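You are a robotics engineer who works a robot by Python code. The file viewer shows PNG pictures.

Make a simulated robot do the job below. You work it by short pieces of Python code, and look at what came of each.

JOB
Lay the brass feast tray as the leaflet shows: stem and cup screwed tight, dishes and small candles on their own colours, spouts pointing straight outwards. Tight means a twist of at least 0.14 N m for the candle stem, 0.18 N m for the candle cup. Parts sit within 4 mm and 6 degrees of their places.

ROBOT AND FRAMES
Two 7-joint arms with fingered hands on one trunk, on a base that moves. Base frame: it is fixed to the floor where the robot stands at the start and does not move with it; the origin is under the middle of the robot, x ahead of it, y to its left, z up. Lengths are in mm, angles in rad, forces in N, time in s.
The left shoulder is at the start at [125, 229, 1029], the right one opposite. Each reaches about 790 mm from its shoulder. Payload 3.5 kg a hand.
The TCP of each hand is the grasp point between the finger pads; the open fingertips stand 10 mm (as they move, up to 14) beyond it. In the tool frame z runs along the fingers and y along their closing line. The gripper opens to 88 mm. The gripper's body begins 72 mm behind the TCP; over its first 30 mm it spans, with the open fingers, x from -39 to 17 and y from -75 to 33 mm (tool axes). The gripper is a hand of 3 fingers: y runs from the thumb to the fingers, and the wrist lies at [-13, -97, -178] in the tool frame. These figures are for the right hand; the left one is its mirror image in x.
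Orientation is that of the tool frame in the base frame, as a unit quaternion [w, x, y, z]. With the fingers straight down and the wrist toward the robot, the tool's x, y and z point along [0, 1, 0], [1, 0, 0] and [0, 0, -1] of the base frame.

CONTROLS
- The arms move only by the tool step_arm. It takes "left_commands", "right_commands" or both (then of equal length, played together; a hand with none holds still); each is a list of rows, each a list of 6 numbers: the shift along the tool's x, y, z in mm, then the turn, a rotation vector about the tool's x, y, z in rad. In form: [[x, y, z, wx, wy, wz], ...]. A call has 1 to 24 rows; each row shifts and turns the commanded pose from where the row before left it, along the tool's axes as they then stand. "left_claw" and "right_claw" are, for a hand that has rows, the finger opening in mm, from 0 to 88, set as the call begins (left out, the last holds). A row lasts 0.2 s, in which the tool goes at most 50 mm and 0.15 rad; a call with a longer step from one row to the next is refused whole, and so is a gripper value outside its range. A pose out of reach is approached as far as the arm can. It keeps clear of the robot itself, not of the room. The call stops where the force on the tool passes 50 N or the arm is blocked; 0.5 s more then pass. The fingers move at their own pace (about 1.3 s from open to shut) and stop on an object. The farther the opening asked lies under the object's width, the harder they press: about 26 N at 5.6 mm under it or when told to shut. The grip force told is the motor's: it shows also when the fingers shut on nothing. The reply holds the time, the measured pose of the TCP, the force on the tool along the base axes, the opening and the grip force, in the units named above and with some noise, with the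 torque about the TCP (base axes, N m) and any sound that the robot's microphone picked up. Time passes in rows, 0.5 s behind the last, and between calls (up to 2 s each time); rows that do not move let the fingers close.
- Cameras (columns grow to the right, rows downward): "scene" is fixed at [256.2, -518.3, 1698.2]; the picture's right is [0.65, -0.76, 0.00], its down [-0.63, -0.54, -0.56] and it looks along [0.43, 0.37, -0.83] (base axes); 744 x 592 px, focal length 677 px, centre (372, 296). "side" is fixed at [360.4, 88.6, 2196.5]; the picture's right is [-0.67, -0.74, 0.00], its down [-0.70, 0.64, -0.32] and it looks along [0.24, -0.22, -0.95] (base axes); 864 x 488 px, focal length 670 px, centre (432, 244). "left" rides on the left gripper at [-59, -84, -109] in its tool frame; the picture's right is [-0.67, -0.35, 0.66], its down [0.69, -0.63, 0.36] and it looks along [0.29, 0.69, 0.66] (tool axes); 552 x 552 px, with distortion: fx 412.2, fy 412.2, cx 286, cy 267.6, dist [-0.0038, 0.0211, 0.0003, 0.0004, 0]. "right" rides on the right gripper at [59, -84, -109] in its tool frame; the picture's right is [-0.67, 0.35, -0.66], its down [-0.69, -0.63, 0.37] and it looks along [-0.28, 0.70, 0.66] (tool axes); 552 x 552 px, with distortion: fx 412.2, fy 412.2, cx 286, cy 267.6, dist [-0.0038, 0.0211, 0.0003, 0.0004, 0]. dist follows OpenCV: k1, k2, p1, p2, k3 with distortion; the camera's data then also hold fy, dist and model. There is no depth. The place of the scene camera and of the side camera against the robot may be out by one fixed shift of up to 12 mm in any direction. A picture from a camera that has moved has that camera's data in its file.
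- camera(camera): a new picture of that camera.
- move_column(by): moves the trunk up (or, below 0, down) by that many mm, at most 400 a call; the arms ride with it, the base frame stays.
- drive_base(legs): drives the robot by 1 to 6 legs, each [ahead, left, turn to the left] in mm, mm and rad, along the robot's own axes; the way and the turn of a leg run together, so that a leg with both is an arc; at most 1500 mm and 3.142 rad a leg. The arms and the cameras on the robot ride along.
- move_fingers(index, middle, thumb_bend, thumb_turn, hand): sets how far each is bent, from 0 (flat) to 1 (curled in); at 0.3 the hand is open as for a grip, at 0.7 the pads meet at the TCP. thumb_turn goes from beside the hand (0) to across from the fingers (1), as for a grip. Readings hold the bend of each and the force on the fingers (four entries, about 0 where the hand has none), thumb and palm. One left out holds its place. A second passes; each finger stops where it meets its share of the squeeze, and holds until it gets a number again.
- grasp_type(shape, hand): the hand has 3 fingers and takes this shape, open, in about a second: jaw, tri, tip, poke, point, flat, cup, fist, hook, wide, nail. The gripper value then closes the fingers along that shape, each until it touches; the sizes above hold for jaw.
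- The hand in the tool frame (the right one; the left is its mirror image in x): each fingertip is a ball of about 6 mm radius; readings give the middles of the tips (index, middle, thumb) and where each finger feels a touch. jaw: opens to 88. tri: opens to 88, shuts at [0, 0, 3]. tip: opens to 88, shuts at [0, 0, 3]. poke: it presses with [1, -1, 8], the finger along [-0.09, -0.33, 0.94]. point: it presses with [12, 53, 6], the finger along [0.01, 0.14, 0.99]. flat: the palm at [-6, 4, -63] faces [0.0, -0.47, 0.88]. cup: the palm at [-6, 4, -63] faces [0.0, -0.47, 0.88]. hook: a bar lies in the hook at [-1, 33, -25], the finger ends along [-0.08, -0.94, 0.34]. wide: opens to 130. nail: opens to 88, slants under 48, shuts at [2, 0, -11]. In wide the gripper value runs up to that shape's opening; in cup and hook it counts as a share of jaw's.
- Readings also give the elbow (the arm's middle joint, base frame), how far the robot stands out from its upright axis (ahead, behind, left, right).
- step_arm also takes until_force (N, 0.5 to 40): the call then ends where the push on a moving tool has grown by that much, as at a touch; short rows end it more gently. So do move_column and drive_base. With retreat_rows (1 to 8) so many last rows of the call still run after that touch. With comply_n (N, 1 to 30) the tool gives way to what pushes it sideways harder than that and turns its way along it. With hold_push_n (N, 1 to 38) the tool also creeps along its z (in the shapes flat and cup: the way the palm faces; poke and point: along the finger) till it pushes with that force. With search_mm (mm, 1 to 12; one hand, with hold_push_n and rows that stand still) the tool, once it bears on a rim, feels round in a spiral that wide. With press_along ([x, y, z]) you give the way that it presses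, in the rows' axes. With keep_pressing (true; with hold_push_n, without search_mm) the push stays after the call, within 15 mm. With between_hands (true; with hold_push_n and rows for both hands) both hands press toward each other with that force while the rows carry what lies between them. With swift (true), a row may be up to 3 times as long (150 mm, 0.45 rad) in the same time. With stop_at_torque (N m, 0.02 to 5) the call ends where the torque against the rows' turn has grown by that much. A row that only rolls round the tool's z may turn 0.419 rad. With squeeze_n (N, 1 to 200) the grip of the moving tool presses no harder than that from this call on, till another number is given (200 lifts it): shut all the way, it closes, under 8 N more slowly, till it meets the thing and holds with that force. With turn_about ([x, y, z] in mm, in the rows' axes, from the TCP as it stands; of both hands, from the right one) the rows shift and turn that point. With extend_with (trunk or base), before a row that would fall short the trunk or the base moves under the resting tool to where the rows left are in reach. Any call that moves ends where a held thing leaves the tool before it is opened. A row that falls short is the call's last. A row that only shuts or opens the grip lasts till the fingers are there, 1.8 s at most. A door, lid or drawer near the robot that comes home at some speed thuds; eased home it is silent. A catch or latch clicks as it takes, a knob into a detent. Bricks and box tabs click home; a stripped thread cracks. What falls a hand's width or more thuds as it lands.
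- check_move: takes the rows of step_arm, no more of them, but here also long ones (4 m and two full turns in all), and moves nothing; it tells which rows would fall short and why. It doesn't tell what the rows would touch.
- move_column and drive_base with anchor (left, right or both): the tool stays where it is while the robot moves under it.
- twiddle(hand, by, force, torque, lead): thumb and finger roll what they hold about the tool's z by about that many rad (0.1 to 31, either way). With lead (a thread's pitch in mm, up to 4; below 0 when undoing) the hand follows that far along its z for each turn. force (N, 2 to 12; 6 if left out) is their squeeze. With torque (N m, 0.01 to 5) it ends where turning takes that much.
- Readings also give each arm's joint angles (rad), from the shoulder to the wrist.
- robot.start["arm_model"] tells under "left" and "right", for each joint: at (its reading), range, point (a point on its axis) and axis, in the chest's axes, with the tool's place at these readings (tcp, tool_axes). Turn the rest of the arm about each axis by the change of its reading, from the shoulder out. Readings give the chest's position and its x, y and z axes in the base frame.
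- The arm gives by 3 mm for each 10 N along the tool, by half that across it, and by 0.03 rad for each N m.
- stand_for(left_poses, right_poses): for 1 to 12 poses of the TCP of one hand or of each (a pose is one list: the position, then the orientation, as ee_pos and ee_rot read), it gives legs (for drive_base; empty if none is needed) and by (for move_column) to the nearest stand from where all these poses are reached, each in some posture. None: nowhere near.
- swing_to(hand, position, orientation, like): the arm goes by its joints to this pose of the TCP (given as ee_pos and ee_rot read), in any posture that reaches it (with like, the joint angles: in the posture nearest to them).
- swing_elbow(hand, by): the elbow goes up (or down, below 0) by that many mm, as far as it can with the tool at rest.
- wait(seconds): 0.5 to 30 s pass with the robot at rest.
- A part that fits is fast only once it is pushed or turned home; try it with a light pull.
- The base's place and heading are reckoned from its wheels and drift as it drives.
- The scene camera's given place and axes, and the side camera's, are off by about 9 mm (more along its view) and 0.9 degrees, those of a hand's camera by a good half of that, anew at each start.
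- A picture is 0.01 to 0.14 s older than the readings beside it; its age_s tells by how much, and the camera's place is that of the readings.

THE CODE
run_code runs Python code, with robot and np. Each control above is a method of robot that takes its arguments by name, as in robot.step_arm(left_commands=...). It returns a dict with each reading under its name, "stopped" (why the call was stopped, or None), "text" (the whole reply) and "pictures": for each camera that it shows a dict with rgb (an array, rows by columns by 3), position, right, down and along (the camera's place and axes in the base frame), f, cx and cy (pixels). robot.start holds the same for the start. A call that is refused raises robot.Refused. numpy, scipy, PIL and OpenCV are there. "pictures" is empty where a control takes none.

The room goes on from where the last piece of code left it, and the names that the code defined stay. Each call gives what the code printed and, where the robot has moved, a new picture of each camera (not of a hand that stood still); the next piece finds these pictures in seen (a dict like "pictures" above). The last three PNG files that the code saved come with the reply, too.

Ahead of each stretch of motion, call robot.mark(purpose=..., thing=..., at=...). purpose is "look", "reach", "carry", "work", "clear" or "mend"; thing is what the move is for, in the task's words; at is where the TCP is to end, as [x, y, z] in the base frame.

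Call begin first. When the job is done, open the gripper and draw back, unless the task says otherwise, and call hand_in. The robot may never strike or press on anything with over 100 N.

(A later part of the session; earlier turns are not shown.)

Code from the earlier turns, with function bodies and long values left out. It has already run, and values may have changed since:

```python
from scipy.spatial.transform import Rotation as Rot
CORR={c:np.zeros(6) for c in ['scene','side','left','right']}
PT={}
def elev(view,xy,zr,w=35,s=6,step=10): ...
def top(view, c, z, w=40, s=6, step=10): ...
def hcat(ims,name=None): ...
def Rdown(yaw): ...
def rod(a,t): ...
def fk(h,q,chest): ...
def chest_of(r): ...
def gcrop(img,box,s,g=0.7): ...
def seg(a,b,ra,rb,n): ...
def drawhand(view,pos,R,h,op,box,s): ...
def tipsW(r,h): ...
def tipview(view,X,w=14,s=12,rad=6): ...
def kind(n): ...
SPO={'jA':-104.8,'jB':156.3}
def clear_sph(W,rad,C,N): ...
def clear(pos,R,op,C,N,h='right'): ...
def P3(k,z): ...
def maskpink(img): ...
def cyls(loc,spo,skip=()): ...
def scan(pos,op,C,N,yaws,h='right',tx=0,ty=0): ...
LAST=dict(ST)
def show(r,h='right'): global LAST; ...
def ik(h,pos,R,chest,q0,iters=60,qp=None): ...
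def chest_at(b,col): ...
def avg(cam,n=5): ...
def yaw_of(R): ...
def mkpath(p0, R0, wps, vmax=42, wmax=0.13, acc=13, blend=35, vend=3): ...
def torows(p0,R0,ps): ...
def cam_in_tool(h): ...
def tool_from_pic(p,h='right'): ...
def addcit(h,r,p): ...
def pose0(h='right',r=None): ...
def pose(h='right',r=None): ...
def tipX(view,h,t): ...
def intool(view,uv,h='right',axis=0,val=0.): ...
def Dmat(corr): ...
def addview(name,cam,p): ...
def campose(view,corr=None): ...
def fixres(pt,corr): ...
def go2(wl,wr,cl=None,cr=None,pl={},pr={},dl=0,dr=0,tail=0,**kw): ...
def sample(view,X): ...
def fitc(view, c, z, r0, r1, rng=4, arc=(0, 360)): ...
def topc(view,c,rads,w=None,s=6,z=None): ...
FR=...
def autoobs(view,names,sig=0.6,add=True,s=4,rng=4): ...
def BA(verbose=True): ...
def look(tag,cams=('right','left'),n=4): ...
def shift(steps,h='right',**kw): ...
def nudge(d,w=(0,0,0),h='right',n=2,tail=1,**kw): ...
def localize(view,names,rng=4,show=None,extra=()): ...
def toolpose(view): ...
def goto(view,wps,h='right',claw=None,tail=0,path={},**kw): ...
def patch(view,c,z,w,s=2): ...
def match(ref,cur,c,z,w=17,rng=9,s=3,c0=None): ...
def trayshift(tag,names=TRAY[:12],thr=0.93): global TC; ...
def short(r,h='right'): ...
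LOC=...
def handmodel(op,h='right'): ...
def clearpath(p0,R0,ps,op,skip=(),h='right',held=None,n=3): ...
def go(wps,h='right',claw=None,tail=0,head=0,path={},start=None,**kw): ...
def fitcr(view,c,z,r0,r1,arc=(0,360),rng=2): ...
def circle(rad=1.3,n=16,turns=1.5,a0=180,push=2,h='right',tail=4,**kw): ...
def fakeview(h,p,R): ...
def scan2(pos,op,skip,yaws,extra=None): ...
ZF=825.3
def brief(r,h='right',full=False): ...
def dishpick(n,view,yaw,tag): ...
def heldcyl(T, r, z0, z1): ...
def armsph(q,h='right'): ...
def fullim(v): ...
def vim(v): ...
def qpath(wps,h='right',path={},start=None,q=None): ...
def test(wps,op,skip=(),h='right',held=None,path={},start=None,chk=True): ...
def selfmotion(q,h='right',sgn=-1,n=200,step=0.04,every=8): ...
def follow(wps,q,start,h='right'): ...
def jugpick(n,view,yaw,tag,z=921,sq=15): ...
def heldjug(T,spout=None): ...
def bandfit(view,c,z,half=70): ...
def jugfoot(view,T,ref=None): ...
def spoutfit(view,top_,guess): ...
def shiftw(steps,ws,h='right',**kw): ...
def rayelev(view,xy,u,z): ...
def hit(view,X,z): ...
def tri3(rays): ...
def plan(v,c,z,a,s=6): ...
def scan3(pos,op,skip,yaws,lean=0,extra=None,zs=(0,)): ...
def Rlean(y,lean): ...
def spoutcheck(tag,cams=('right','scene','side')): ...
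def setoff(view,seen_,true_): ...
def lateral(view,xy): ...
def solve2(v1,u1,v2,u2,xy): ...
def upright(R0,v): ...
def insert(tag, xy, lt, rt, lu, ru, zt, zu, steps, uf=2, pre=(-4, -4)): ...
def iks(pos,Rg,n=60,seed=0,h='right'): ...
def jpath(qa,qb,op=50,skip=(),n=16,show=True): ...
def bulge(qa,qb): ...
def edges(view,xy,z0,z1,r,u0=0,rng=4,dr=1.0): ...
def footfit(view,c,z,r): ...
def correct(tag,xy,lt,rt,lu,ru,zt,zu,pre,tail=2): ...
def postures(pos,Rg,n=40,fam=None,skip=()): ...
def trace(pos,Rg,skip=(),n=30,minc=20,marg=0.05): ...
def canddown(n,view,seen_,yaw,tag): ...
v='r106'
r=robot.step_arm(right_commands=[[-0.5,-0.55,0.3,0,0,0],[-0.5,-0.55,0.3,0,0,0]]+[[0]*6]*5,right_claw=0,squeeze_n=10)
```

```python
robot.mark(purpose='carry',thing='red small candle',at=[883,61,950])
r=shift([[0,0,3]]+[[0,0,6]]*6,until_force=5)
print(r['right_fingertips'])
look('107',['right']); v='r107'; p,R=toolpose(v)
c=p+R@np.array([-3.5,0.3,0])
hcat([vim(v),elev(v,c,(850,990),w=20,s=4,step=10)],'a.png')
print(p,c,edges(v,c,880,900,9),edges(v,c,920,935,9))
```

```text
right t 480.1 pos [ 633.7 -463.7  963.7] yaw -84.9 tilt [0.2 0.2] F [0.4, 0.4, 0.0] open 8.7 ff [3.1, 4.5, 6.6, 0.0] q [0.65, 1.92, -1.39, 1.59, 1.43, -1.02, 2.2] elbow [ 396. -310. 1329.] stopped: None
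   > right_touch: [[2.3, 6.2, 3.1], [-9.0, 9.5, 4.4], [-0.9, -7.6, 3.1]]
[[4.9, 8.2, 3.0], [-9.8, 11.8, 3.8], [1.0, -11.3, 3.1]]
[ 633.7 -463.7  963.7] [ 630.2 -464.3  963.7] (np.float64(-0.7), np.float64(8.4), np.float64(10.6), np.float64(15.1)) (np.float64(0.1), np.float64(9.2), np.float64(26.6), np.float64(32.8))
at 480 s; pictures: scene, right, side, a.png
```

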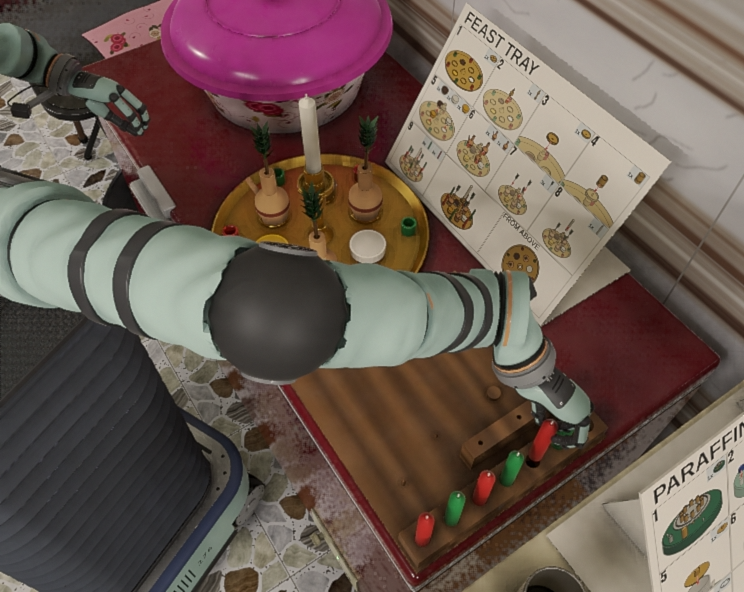

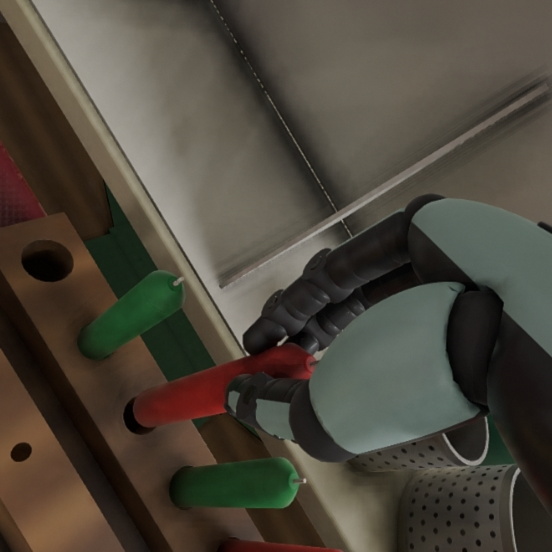

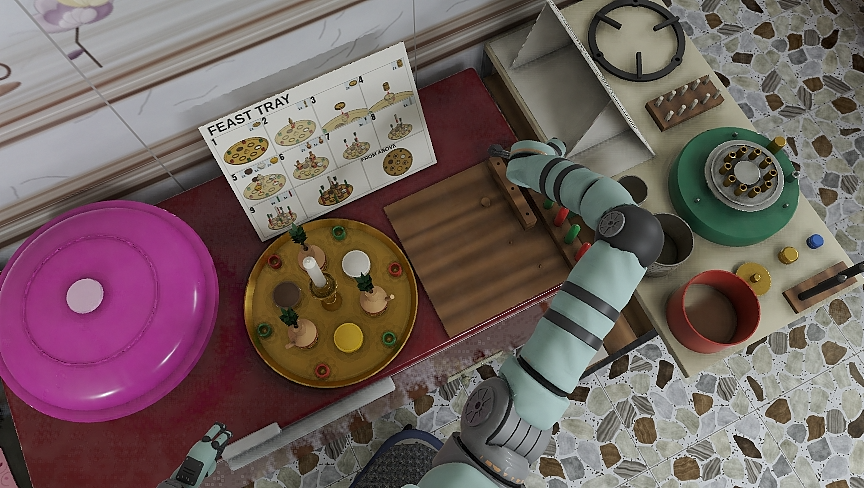

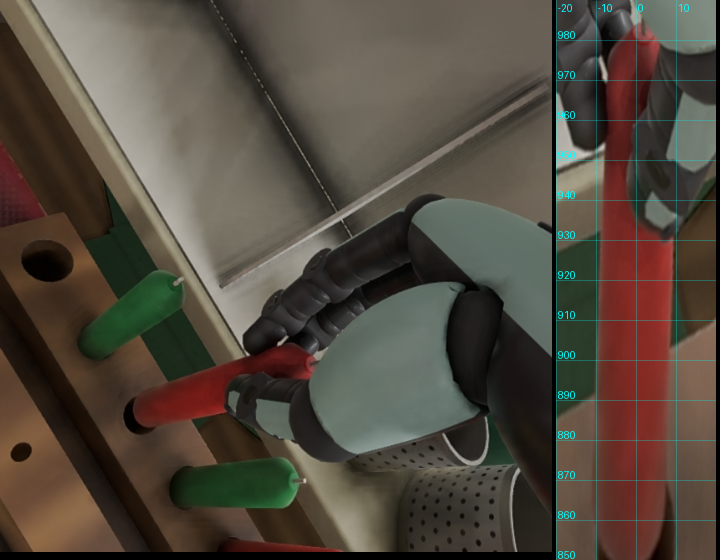

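```python
print(LOC.keys(), ZF)
HB=np.array([[-3.5,0.3,z,9] for z in range(-10,93,8)])
def hov(k,yaw,z,co=np.array([-3.5,0.3,0])):
    Rg=Rdown(yaw); t=np.r_[PT[k][:2],z]-Rg@co; return t,Rg
for yaw in(-65,-72,-80):
    t,Rg=hov('R1',yaw,951)
    wps=[(np.array([640,-455,1020]),None,30),(np.array([850,-200,1060]),Rdown(-80),100),(np.array([900,-20,1060]),Rg,50),(np.r_[t[:2],1040],Rg,25),(t,Rg)]
    print(yaw); test(wps,9,skip=('c5',),held=HB)
```

```text
dict_keys(['pan', 'cup', 'dB', 'dW', 'dY', 'jA', 'jB', 'jP', 's1', 's2', 's3', 'big', 'c1', 'c2', 'c3', 'c4', 'c5', 'c6', 'stem']) 825.3
-65
22 rows; hand 8.7 ('R1', 'held', 'row', 21) | arm (-10.4, 'big', 21) True q [1.29, 0.58, -1.26, 1.03, 1.53, -2.06, 2.72] elbow [ 630.  -49. 1185.]
every row is in reach
-72
22 rows; hand 8.7 ('R1', 'held', 'row', 21) | arm (-7.1, 'big', 21) True q [1.31, 0.53, -1.28, 0.92, 1.6, -2.1, 2.81] elbow [ 632.  -33. 1187.]
every row is in reach
-80
22 rows; hand 8.7 ('R1', 'held', 'row', 21) | arm (11.0, 'big', 21) True q [1.41, 0.48, -1.49, 0.79, 1.8, -2.04, 2.88] elbow [ 635.  -10. 1206.]
every row is in reach
at 480 s; pictures: scene, side
```

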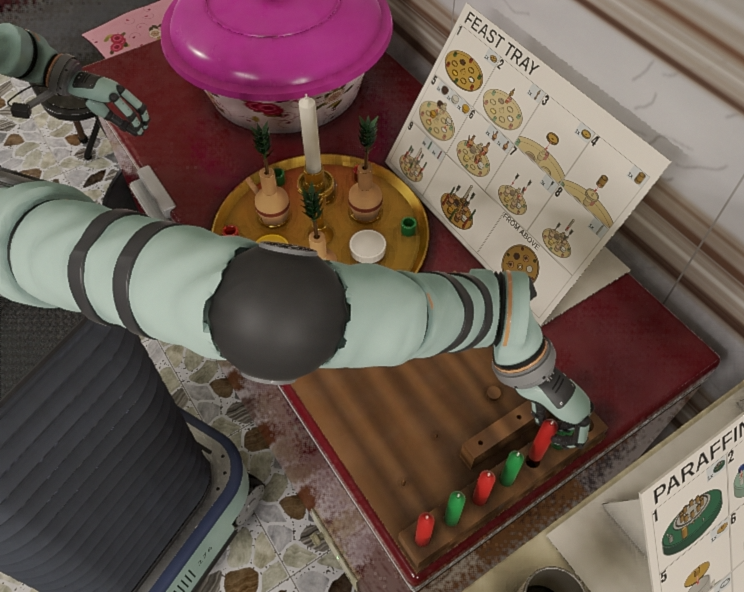

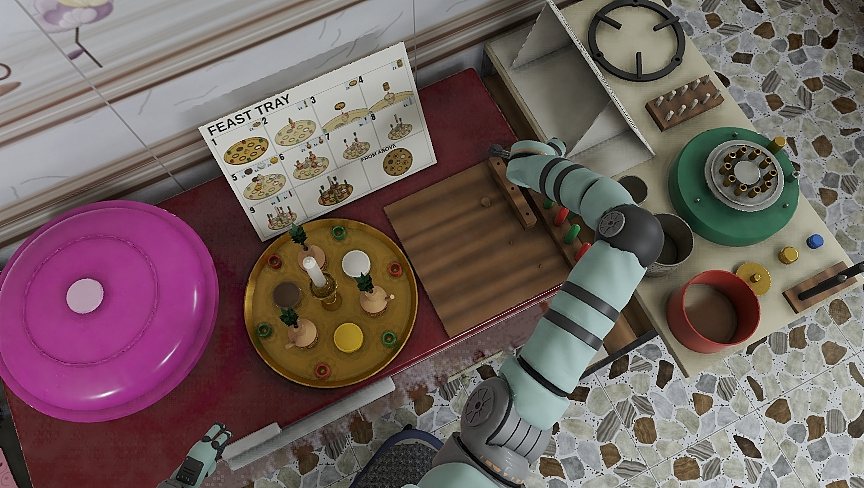

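```python
yaw=-76
t,Rg=hov('R1',yaw,951)
wps=[(np.array([640,-455,1020]),None,30),(np.array([850,-200,1060]),Rdown(-80),100),(np.array([895,-20,1060]),Rg,50),(np.r_[t[:2],1050],Rg)]
test(wps,9,skip=('c5',),held=HB)
p0,R0=pose(); q=np.array(LAST['right_joint angles'])
for p_,R_ in mkpath(p0,R0,wps): q,ok=ik('right',p_,R_,chest_of(LAST),q)
print(q.round(2), fk('right',q,chest_of(LAST))[2].round())
LOC_={k:v for k,v in LOC.items()}
o=selfmotion(q,sgn=1,n=60,every=6)
for j in (0,10,20,30,40):
    qq=o[j]; 
    for z in np.linspace(1050,918,8): qq,ok=ik('right',np.r_[t[:2],z],Rg,chest_of(LAST),qq)
    S=armsph(qq); C,N=cyls(LOC,SPO,('c5',)); print(j,fk('right',o[j],chest_of(LAST))[2][3].round(),'->',qq.round(2),fk('right',qq,chest_of(LAST))[2][3].round(),ok,clear_sph(S[:,:3],S[:,3],C,N))
```

```text
20 rows; hand 23.6 ('c6', 'held', 'row', 2) | arm (71.1, 'big', 17) True q [1.51, 0.63, -1.37, 0.99, 1.94, -2.32, 2.97] elbow [ 639.  -40. 1254.]
every row is in reach
[ 1.5  0.6 -1.4  1.   1.9 -2.3  3. ] [[ 306.   35. 1241.]
 [ 337.  -23. 1258.]
 [ 427.  -36. 1258.]
 [ 639.  -40. 1254.]
 [ 722.    9. 1247.]
 [ 851.  153. 1228.]
 [ 859.  121. 1184.]]
0 [1.53, 0.63, -1.39, 0.99, 1.95, -2.3, 2.96] [ 639.  -39. 1257.]  78 big
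6 [1.6, 0.64, -1.56, 0.99, 2.02, -2.17, 2.92] [ 639.  -35. 1276.]  90 big
12 [1.68, 0.63, -1.73, 0.99, 2.09, -2.05, 2.86] [ 638.  -28. 1294.]  101 big
18 [1.76, 0.61, -1.9, 0.99, 2.17, -1.93, 2.81] [ 636.  -19. 1310.]  109 big
24 [1.82, 0.58, -2.07, 0.99, 2.26, -1.82, 2.75] [ 633.   -7. 1325.]  118 big
30 [1.89, 0.54, -2.23, 0.99, 2.35, -1.71, 2.69] [ 629.    8. 1337.]  125 big
36 [1.94, 0.48, -2.39, 0.98, 2.46, -1.61, 2.62] [ 624.   23. 1347.]  129 big
42 [1.99, 0.42, -2.55, 0.98, 2.58, -1.51, 2.54] [ 619.   40. 1354.]  134 big
48 [2.02, 0.36, -2.7, 0.98, 2.71, -1.43, 2.46] [ 613.   57. 1358.] LIM 136 big
54 [2.05, 0.29, -2.84, 0.98, 2.85, -1.37, 2.37] [ 608.   75. 1359.] LIM 137 big
0 [ 639.  -39. 1257.] -> [ 1.3  0.5 -1.4  0.8  1.6 -2.   2.8] [ 630.  -10. 1181.] True (np.float64(-14.720716624860849), 'big', np.int64(4))
10 [ 638.  -31. 1288.] -> [ 1.4  0.5 -1.7  0.8  1.8 -1.8  2.8] [ 634.   -2. 1203.] True (np.float64(1.1737798858947457), 'big', np.int64(4))
20 [ 635.  -15. 1315.] -> [ 1.5  0.4 -2.   0.8  2.  -1.7  2.7] [ 636.   11. 1223.] True (np.float64(18.370756724876912), 'big', np.int64(4))
30 [ 629.    8. 1337.] -> [ 1.6  0.4 -2.2  0.8  2.2 -1.5  2.6] [ 635.   29. 1239.] True (np.float64(34.28152324352831), 'big', np.int64(3))
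40 [ 621.   34. 1352.] -> [ 1.7  0.3 -2.5  0.8  2.5 -1.4  2.6] [ 631.   49. 1249.] True (np.float64(45.336816543158236), 'big', np.int64(3))
at 480 s; pictures: scene, side
```

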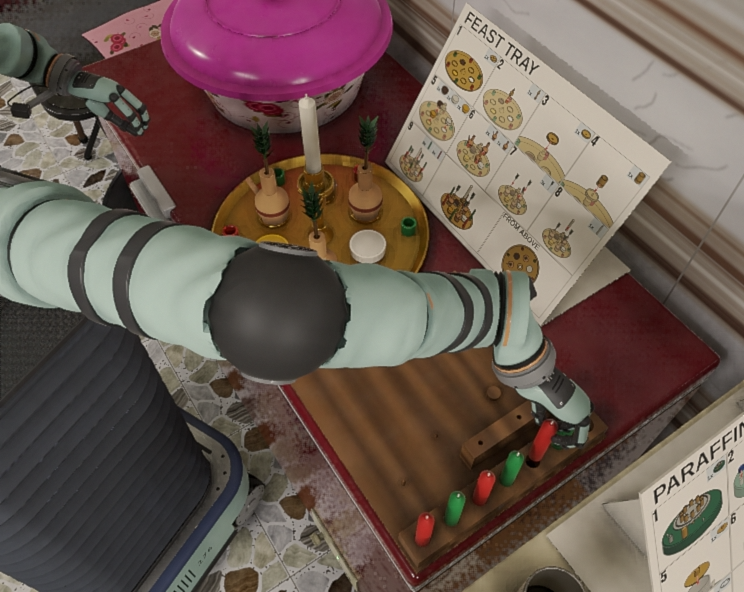

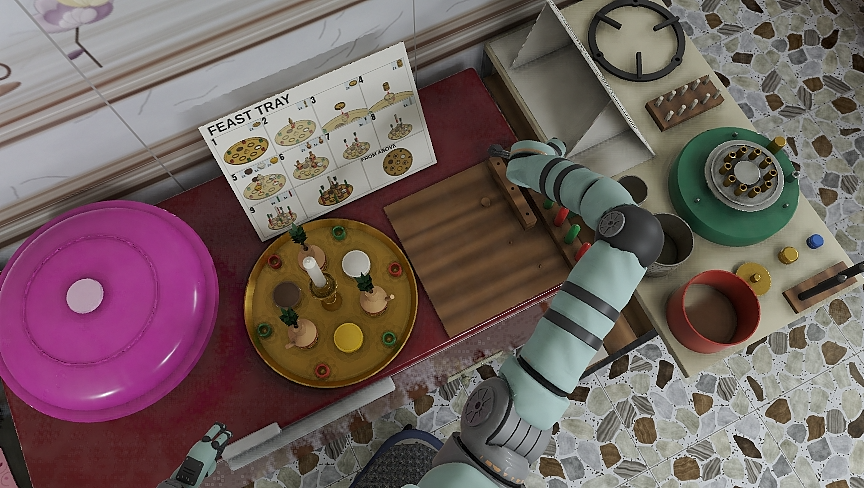

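```python
yaw=-69
t,Rg=hov('R1',yaw,951)
wps=[(np.array([640,-455,1020]),None,30),(np.array([850,-200,1060]),Rdown(-75),100),(np.array([895,-20,1060]),Rg,50),(np.r_[t[:2],1045],Rg)]
ch,ca=test(wps,9,skip=('c5',),held=HB); assert ch>12 and ca>40
robot.mark(purpose='carry',thing='red small candle',at=[float(t[0]),float(t[1]),951])
r=go(wps)
print(r['right_touch'])
q=np.array(LAST['right_joint angles'])
o=selfmotion(q,sgn=1,n=60,every=60)
C,N=cyls(LOC,SPO,('c5',))
for j in (0,10,20,30,40,50):
    qq=o[j]
    for z in np.linspace(1045,918,8): qq,ok=ik('right',np.r_[t[:2],z],Rg,chest_of(LAST),qq)
    S=armsph(qq); print(j,o[j].round(2).tolist(),fk('right',o[j],chest_of(LAST))[2][3].round(),'->',qq.round(2).tolist(),fk('right',qq,chest_of(LAST))[2][3].round(),ok,clear_sph(S[:,:3],S[:,3],C,N))
```

```text
20 rows; hand 23.6 ('c6', 'held', 'row', 2) | arm (63.1, 'big', 19) True q [1.45, 0.66, -1.26, 1.09, 1.82, -2.31, 2.88] elbow [ 638.  -55. 1239.]
every row is in reach
right t 485.2 pos [ 888.3   64.9 1040. ] yaw -69.0 tilt [-0.  -0.1] F [0.2, -0.2, -0.8] open 8.8 ff [0.7, 6.1, 6.4, 0.0] q [1.47, 0.67, -1.34, 1.1, 1.84, -2.25, 2.88] elbow [ 636.  -57. 1248.] stopped: None
   > right_touch: [[1.0, 4.1, 3.1], [-8.8, 8.2, 2.7], [-2.0, -8.1, 2.8]]
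[[1.0, 4.1, 3.1], [-8.8, 8.2, 2.7], [-2.0, -8.1, 2.8]]
0 [1.49, 0.68, -1.37, 1.11, 1.85, -2.23, 2.87] [ 638.  -54. 1253.]  71 big
0 [1.49, 0.68, -1.37, 1.11, 1.85, -2.23, 2.87] [ 638.  -54. 1253.] -> [1.3, 0.52, -1.4, 0.9, 1.56, -1.92, 2.72] [ 630.  -29. 1182.] True (np.float64(-21.53394229437571), 'big', np.int64(4))
10 [1.63, 0.68, -1.65, 1.11, 1.96, -2.02, 2.8] [ 638.  -45. 1288.] -> [1.42, 0.52, -1.67, 0.89, 1.73, -1.77, 2.71] [ 636.  -19. 1208.] True (np.float64(-3.1719663927815276), 'big', np.int64(4))
20 [1.76, 0.65, -1.93, 1.1, 2.08, -1.81, 2.73] [ 635.  -28. 1319.] -> [1.53, 0.49, -1.95, 0.89, 1.9, -1.61, 2.67] [ 638.   -4. 1233.] True (np.float64(16.180250990056066), 'big', np.int64(4))
30 [1.89, 0.59, -2.2, 1.1, 2.22, -1.62, 2.63] [ 629.   -4. 1344.] -> [1.62, 0.43, -2.22, 0.89, 2.08, -1.45, 2.61] [ 638.   17. 1252.] True (np.float64(30.32304684589596), 'big', np.int64(3))
40 [1.98, 0.49, -2.46, 1.09, 2.39, -1.44, 2.52] [ 621.   26. 1362.] -> [1.7, 0.35, -2.48, 0.88, 2.29, -1.3, 2.53] [ 634.   41. 1265.] True (np.float64(43.14704909075883), 'big', np.int64(3))
50 [2.05, 0.37, -2.7, 1.09, 2.59, -1.28, 2.38] [ 611.   57. 1371.] -> [1.72, 0.33, -2.53, 0.88, 2.34, -1.27, 2.51] [ 633.   47. 1267.] True (np.float64(45.73018885482965), 'big', np.int64(3))
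at 485 s; pictures: scene, right, side
```

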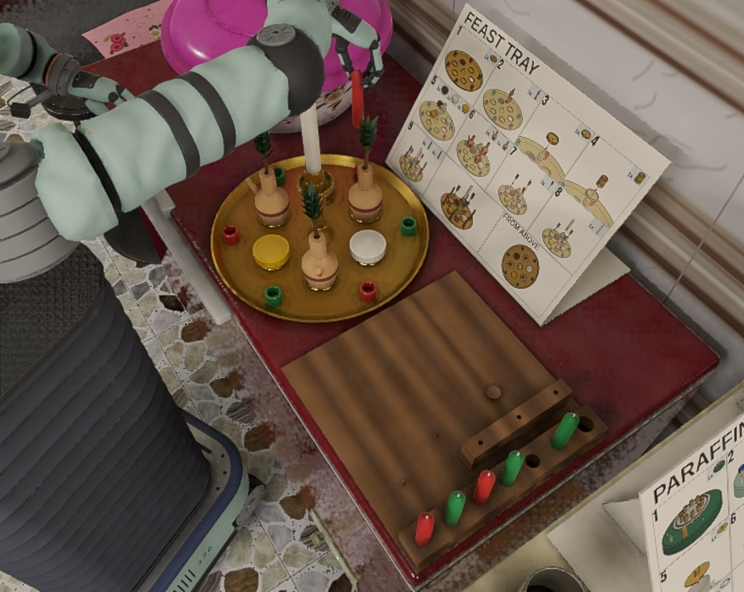

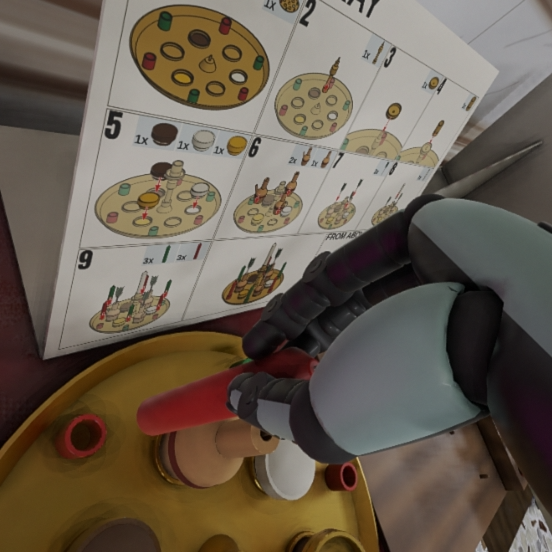

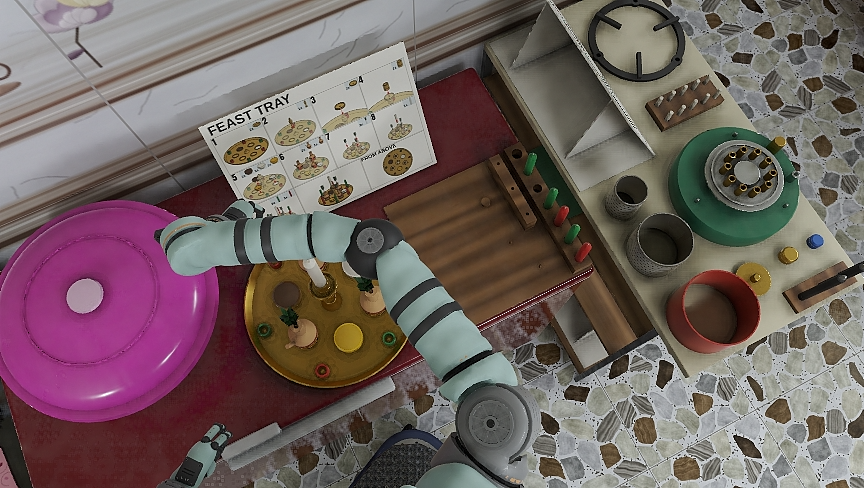

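```python
r=robot.swing_elbow(hand='right',by=110); brief(r)
print(r['right_fingertips'])
q=np.array(LAST['right_joint angles']); qq=q.copy()
for z in np.linspace(1045,918,8): qq,ok=ik('right',np.r_[t[:2],z],Rg,chest_of(LAST),qq)
S=armsph(qq); print(qq.round(2).tolist(),fk('right',qq,chest_of(LAST))[2][3].round(),ok,clear_sph(S[:,:3],S[:,3],C,N))
look('108',['right','left'])
localize('l108',['G1','R3','R1'],rng=6)
p,R=toolpose('r108'); c=p+R@np.array([-4.5,0,0]); print(p,c)
hcat([vim('l108'),vim('r108'),elev('l108',c,(930,1070),w=20,s=4,step=10),elev('r108',c,(930,1070),w=20,s=4,step=10),top('r108',PT['R1'],847.2,20,10,5)],'a.png')
```

```text
right t 486.8 pos [ 886.3   63.2 1040.5] yaw -68.8 tilt [-0.3 -0.3] F [-0.3, -0.3, 0.3] open 6.6 ff [0.9, 7.1, 6.8, 0.0] q [1.97, 0.51, -2.41, 1.1, 2.35, -1.48, 2.54] elbow [ 624.   17. 1358.] stopped: None
   > right_touch: [[1.3, 3.2, 3.7], [-8.0, 9.5, 3.3], [-2.9, -7.6, 2.7]]
[[5.0, 4.6, 2.5], [-9.6, 11.6, 4.2], [0.2, -10.5, 1.3]]
[1.7, 0.38, -2.43, 0.9, 2.24, -1.33, 2.55] [ 636.   36. 1265.] True (np.float64(41.3308908390172), 'big', np.int64(3))
loc l108 [ 0.1  0.2 -0.3] [0.02, -0.01, 0.1] res px [1.3 0.2 2.6]
[ 886.3   63.2 1040.5] [ 882.1   61.6 1040.5]
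at 487 s; pictures: scene, side, a.png
```

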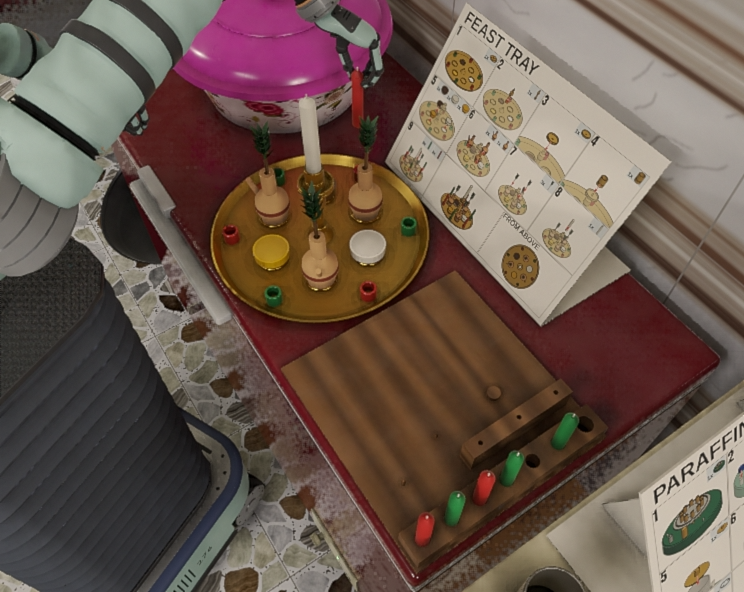

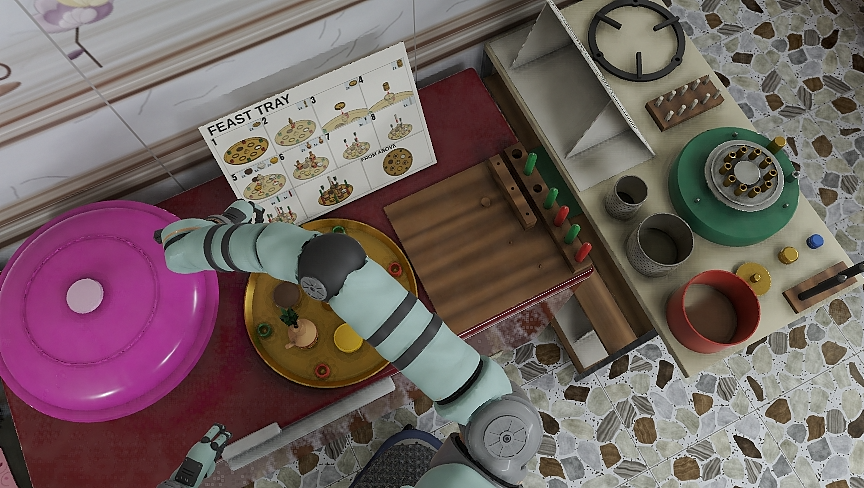

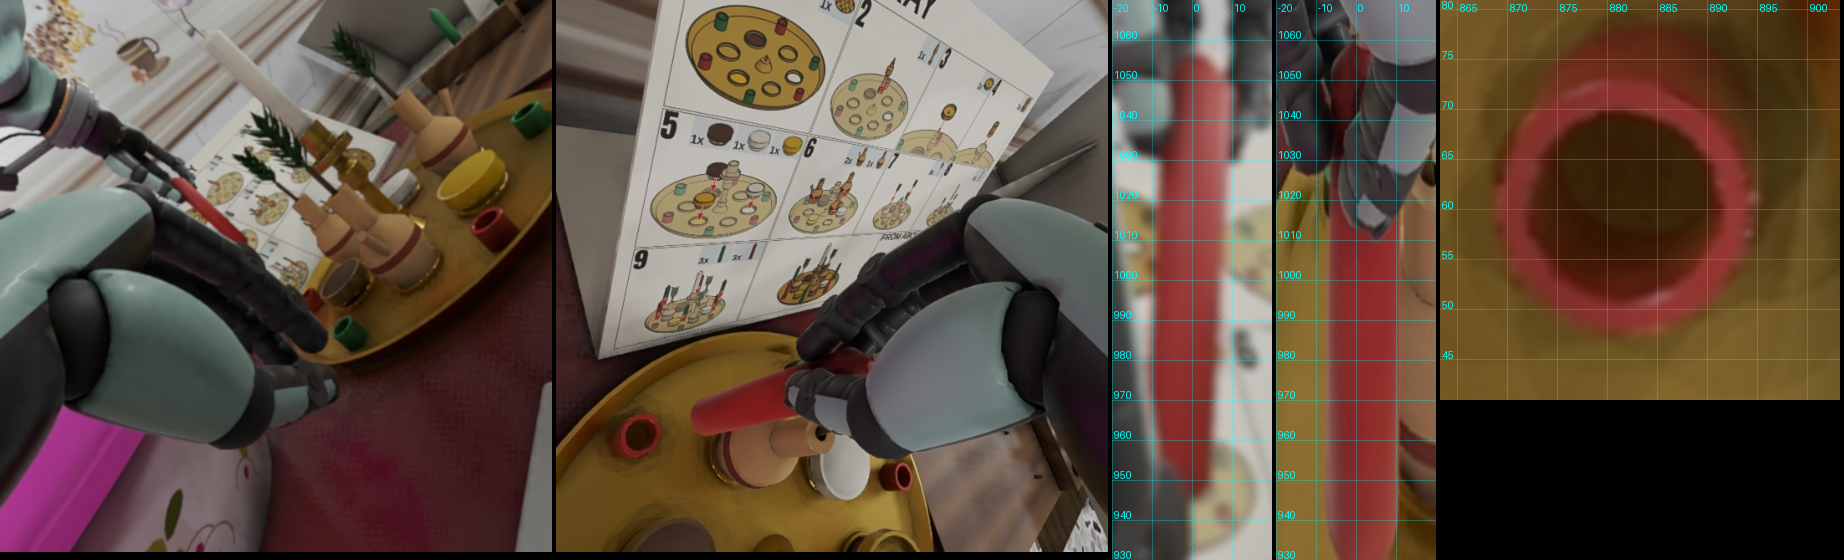

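```python
look('108',['scene','side'])
ims=[elev(v,PT['R1'],(815,1070),w=30,s=3,step=10) for v in('l108','r108','sc108','sd108')]
hcat(ims,'a.png')
for v in('l108','r108','sc108'):
    print(v,lateral(v,c),[ (z,[float(x) for x in edges(v,c,z-4,z+4,9,rng=6)]) for z in(965,975,990,1005,1020)])
```

```text
l108 [-0.7 -0.7] [(965, [-3.7, 8.7, 22.2, 35.6]), (975, [-2.2, 8.0, 25.6, 33.0]), (990, [-1.5, 8.1, 33.1, 30.2]), (1005, [-1.0, 8.2, 13.5, 17.5]), (1020, [0.1, 8.1, 24.5, 22.2])]
r108 [-0.9  0.3] [(965, [2.3, 8.6, 14.9, 27.6]), (975, [1.9, 8.3, 17.3, 13.7]), (990, [2.0, 8.5, 18.9, 19.3]), (1005, [2.1, 8.5, 21.1, 21.2]), (1020, [1.5, 9.5, 45.0, 19.3])]
sc108 [ 0.7 -0.7] [(965, [-1.1, 9.8, 17.1, 14.0]), (975, [-0.9, 9.7, 21.1, 11.8]), (990, [-1.1, 9.0, 14.4, 13.3]), (1005, [-0.6, 8.7, 20.6, 16.9]), (1020, [-0.3, 8.5, 22.0, 9.7])]
at 487 s; pictures: a.png
```

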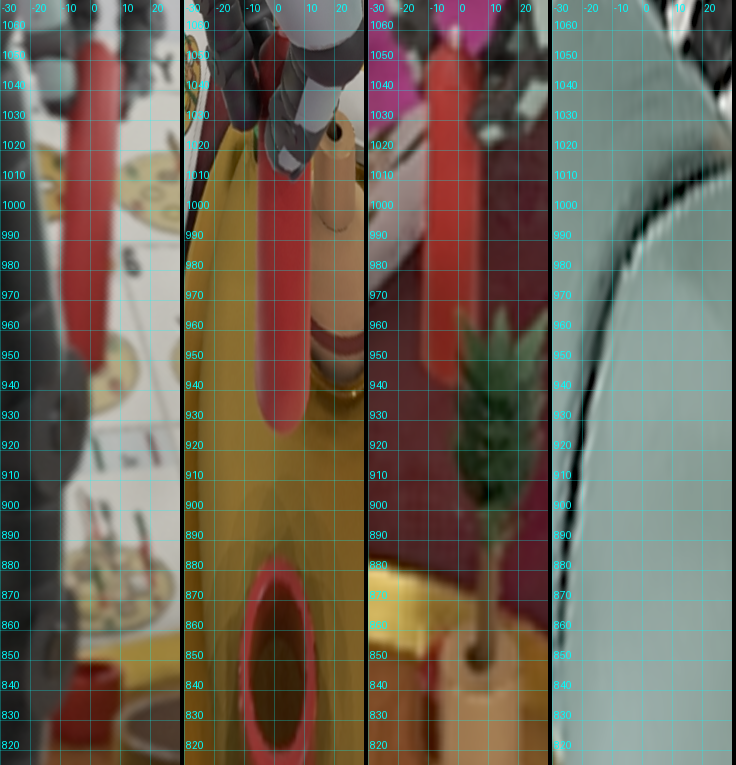

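```python
p,R=toolpose('r108'); sl=np.array([1.6,4.9])/94; w=np.array([-sl[1],sl[0],0]); Rn=Rot.from_rotvec(w).as_matrix()@R
print('check: candle axis after',Rot.from_rotvec(w).as_matrix()@np.array([sl[0],sl[1],-1]))
tg=p+np.array([2.1,-0.1,0]); tg[2]=952
wps=[(np.r_[tg[:2],1000],Rn,15),(tg,Rn)]
ch,ca=test(wps,9,skip=('c5',),held=HB,path=dict(vmax=22,acc=8,vend=2)); assert ca>25 and ch>5
r=go(wps,path=dict(vmax=22,acc=8,vend=2),tail=1); print(r['right_fingertips'])
look('109',['right','left']); CORR['v_l109']=CORR['v_l108'].copy()
print(FR['R'])
cs=fitc('r109',PT['R1'],847.2,*FR['R'][:2],4); print(cs)
hcat([vim('r109'),elev('l109',PT['R1'],(820,970),w=25,s=5,step=10),elev('r109',PT['R1'],(800,970),w=25,s=5,step=10),topc('r109',cs,[9.5,13],w=20,s=10)],'a.png')
```

```text
check: candle axis after [-0. -0. -1.]
8 rows; hand 10.1 ('R1', 'held', 'row', 7) | arm (65.3, 'big', 7) True q [1.76, 0.38, -2.43, 0.9, 2.3, -1.44, 2.54] elbow [ 635.   42. 1282.]
every row is in reach
right t 488.9 pos [891.   63.  953.4] yaw -69.0 tilt [-1.2 -3.1] F [0.3, 0.2, 0.1] open 7.3 ff [0.6, 6.5, 6.7, 0.0] q [1.7, 0.44, -2.23, 0.89, 2.16, -1.56, 2.61] elbow [ 637.   20. 1276.] stopped: None
   > right_touch: [[1.4, 2.7, 3.4], [-9.0, 9.0, 3.4], [-2.1, -7.1, 2.9]]
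[[5.2, 6.2, 3.3], [-9.0, 12.2, 3.8], [-0.1, -10.7, 3.3]]
(7, 15, [9.6, 13])
[882.8  61.9 847.2]
at 489 s; pictures: scene, right, side, a.png
```

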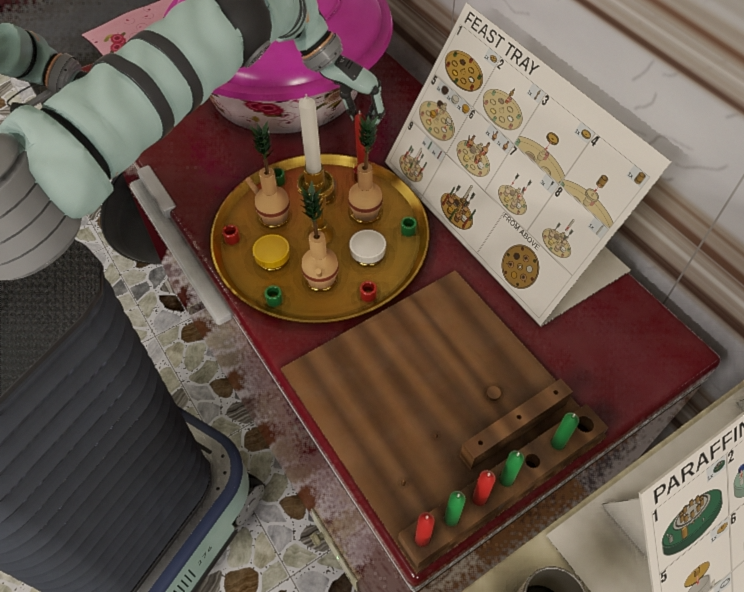

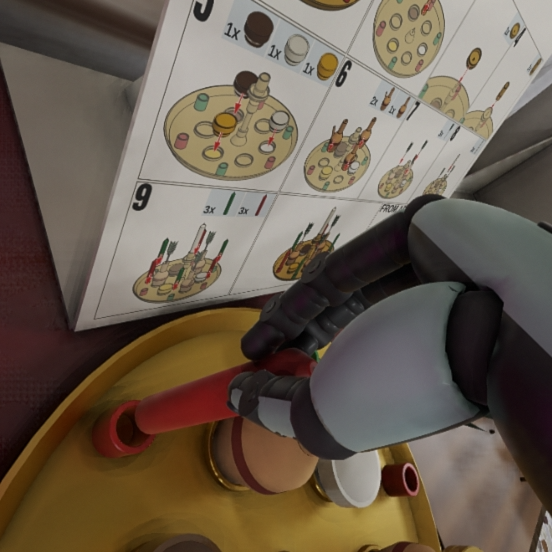

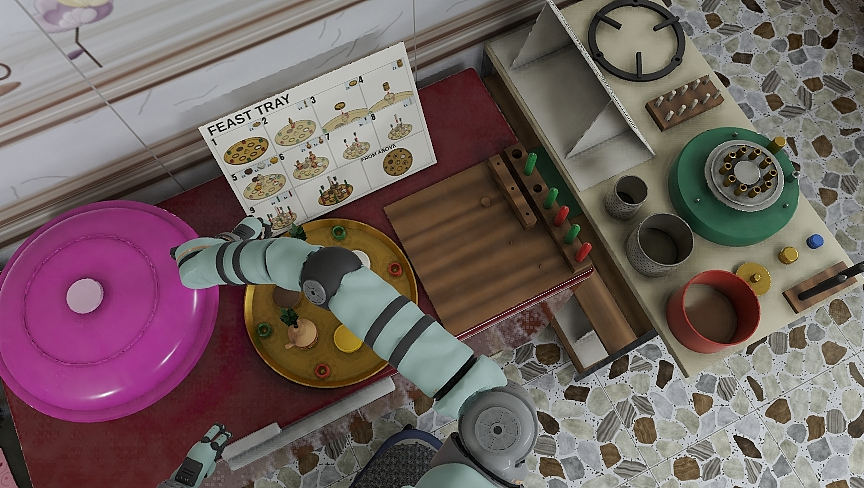

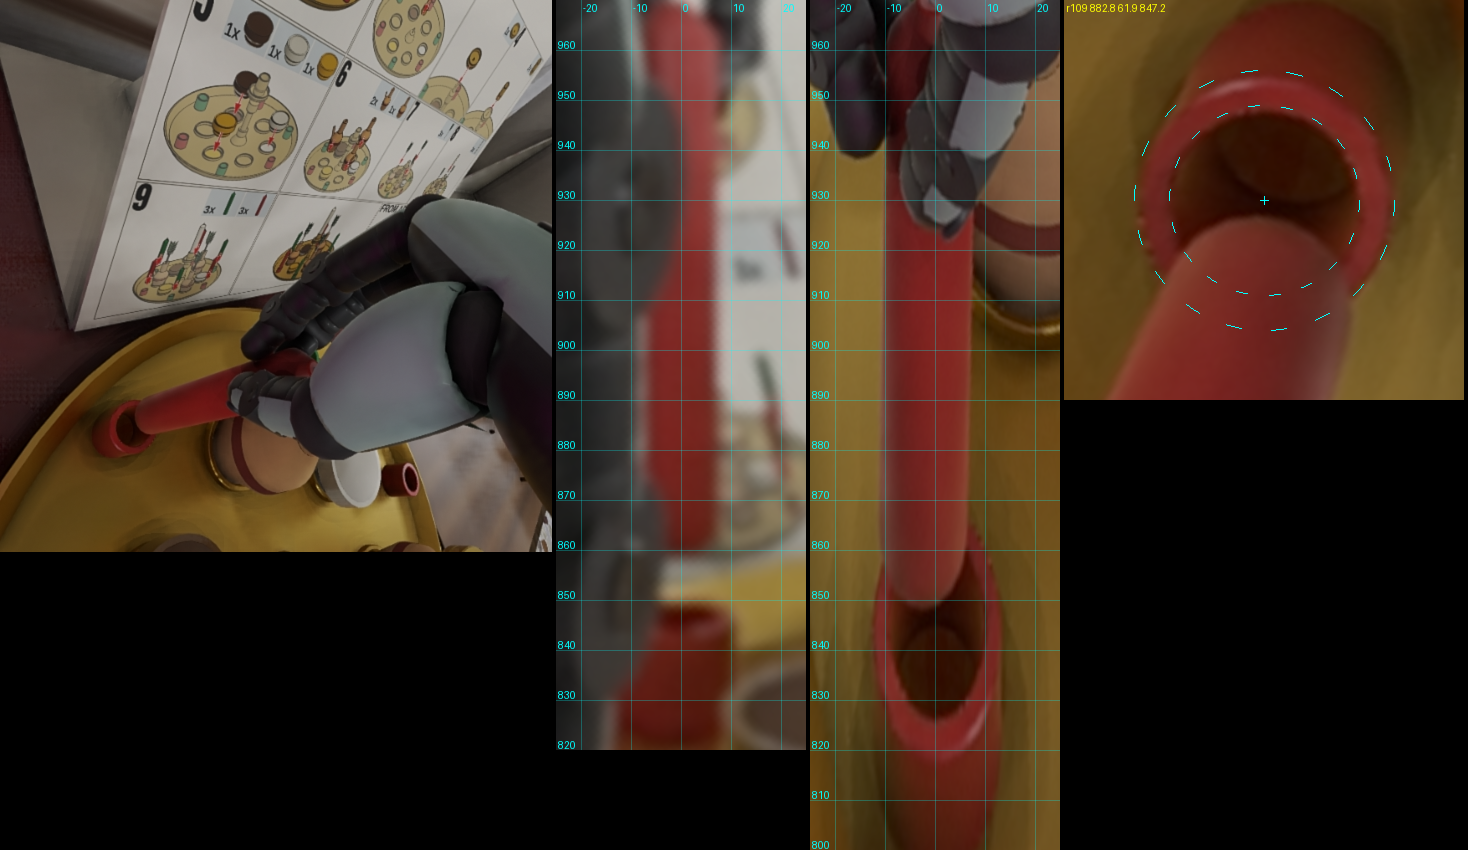

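```python
def edge1(view,xy,z0,z1,ua,ub,mode='red'):
    ex=np.r_[lateral(view,xy),0]; u=np.arange(ua-4,ub+4,.1); zs=np.linspace(z0,z1,12)
    X=np.r_[xy[:2],0][None,None]+u[None,:,None]*ex+zs[:,None,None]*np.array([0,0,1.]); I=sample(view,X).mean(0)
    from scipy.ndimage import gaussian_filter1d as gf
    g=np.linalg.norm(gf(I,4,axis=0,order=1),axis=1); m=(u>=ua)&(u<=ub); return round(float(u[m][g[m].argmax()]),1)
xy=PT['R1']
print('L candle right edge',[(z,edge1('l109',xy,z-3,z+3,3,12)) for z in(868,880,890,905,920,935,950)])
print('L candle left edge',[(z,edge1('l109',xy,z-3,z+3,-12,-4)) for z in(885,890,900,960)])
print('L socket right',[(z,edge1('l109',xy,z-2,z+2,6,15)) for z in(828,834,840,844)],'left',[(z,edge1('l109',xy,z-1,z+1,-18,-9)) for z in(822,825)])
print('R candle',[(z,[float(x) for x in edges('r109',xy,z-3,z+3,8.7,u0=-2)[:2]]) for z in(872,880,890,900,910,920)])
print('R socket',edges('r109',xy,845,849,12.5))
hcat([elev('l109',xy,(815,900),w=20,s=10,step=5),elev('l104',xy,(815,900),w=20,s=10,step=5)],'a.png')
```

```text
L candle right edge [(868, 7.3), (880, 7.8), (890, 7.8), (905, 7.1), (920, 7.0), (935, 7.2), (950, 9.9)]
L candle left edge [(885, -9.5), (890, -9.4), (900, -6.5), (960, -7.7)]
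L socket right [(828, 8.1), (834, 10.4), (840, 10.6), (844, 11.0)] left [(822, -16.2), (825, -12.8)]
R candle [(872, [-1.3, 8.0]), (880, [-1.9, 8.8]), (890, [-1.6, 8.7]), (900, [-1.5, 8.8]), (910, [-1.3, 8.8]), (920, [-1.3, 8.8])]
R socket (np.float64(-1.0), np.float64(11.5), np.float64(14.8), np.float64(16.3))
at 489 s; pictures: a.png
```

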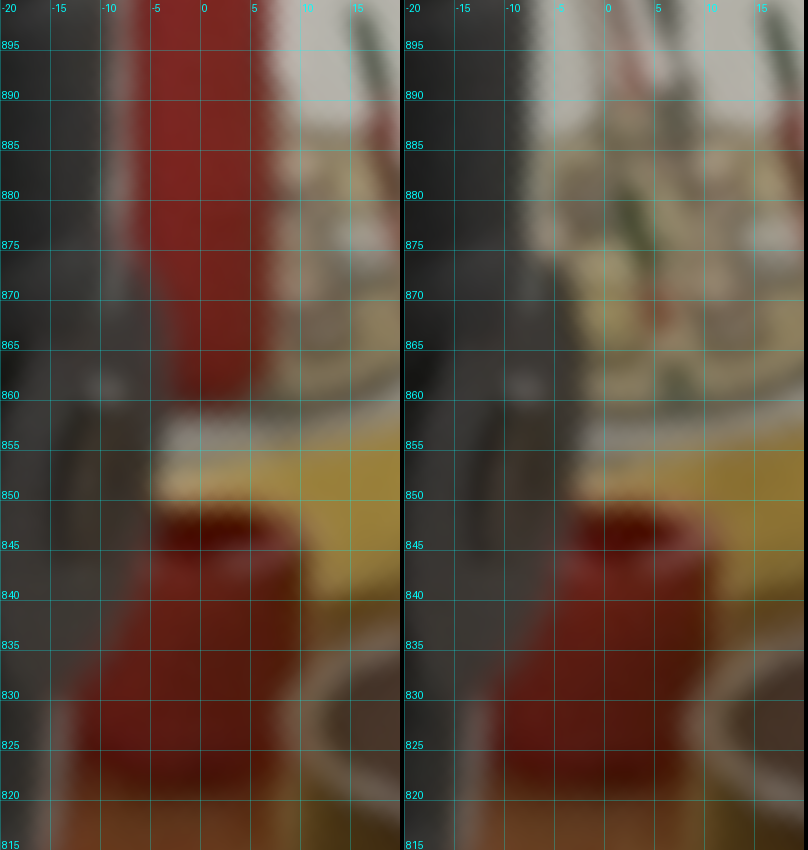

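```python
r=correct('109',xy,0.5,-2.5,0.2,-1.9,860,920,(-4.5,-4.5)); print(r['right_fingertips'])
look('110',['right','left']); CORR['v_l110']=CORR['v_l108'].copy()
cs=fitc('r110',PT['R1'],847.2,*FR['R'][:2],4); print(cs)
print('L candle right edge',[(z,edge1('l110',xy,z-3,z+3,3,12)) for z in(860,868,880,890,905,920,935)])
print('L socket right',[(z,edge1('l110',xy,z-2,z+2,6,15)) for z in(834,840,844)])
print('R candle',[(z,[float(x) for x in edges('r110',xy,z-3,z+3,8.7,u0=0)[:2]]) for z in(872,880,890,900,910)])
hcat([elev('l110',xy,(820,900),w=20,s=8,step=5),elev('r110',xy,(810,890),w=20,s=8,step=5),topc('r110',cs,[9.5,13],w=20,s=14)],'a.png')
```

```text
tip [ 1.7 -2.5] top [ 1.4 -1.7] tilt [ 0.3 -0.7] at tcp [ 1.2 -1.3]
right t 489.9 pos [888.9  63.7 944.5] yaw -69.0 tilt [-1.2 -2.7] F [-0.44, -0.09, -0.62] open 7.3 ff [0.6, 6.4, 6.8, 0.1] q [1.68, 0.44, -2.23, 0.89, 2.14, -1.54, 2.61] elbow [ 638.   22. 1267.] stopped: None
   > right_touch: [[1.2, 3.0, 2.9], [-8.5, 8.1, 4.0], [-2.2, -7.2, 4.3]]
[[5.2, 6.2, 3.3], [-9.0, 12.2, 3.8], [-0.1, -10.7, 3.3]]
[882.4  60.2 847.2]
L candle right edge [(860, 7.8), (868, 7.9), (880, 8.2), (890, 8.2), (905, 7.9), (920, 7.8), (935, 9.4)]
L socket right [(834, 10.3), (840, 10.8), (844, 11.1)]
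R candle [(872, [0.4, 8.9]), (880, [0.7, 8.8]), (890, [0.8, 8.9]), (900, [0.9, 8.9]), (910, [1.1, 8.9])]
at 490 s; pictures: scene, right, side, a.png
```

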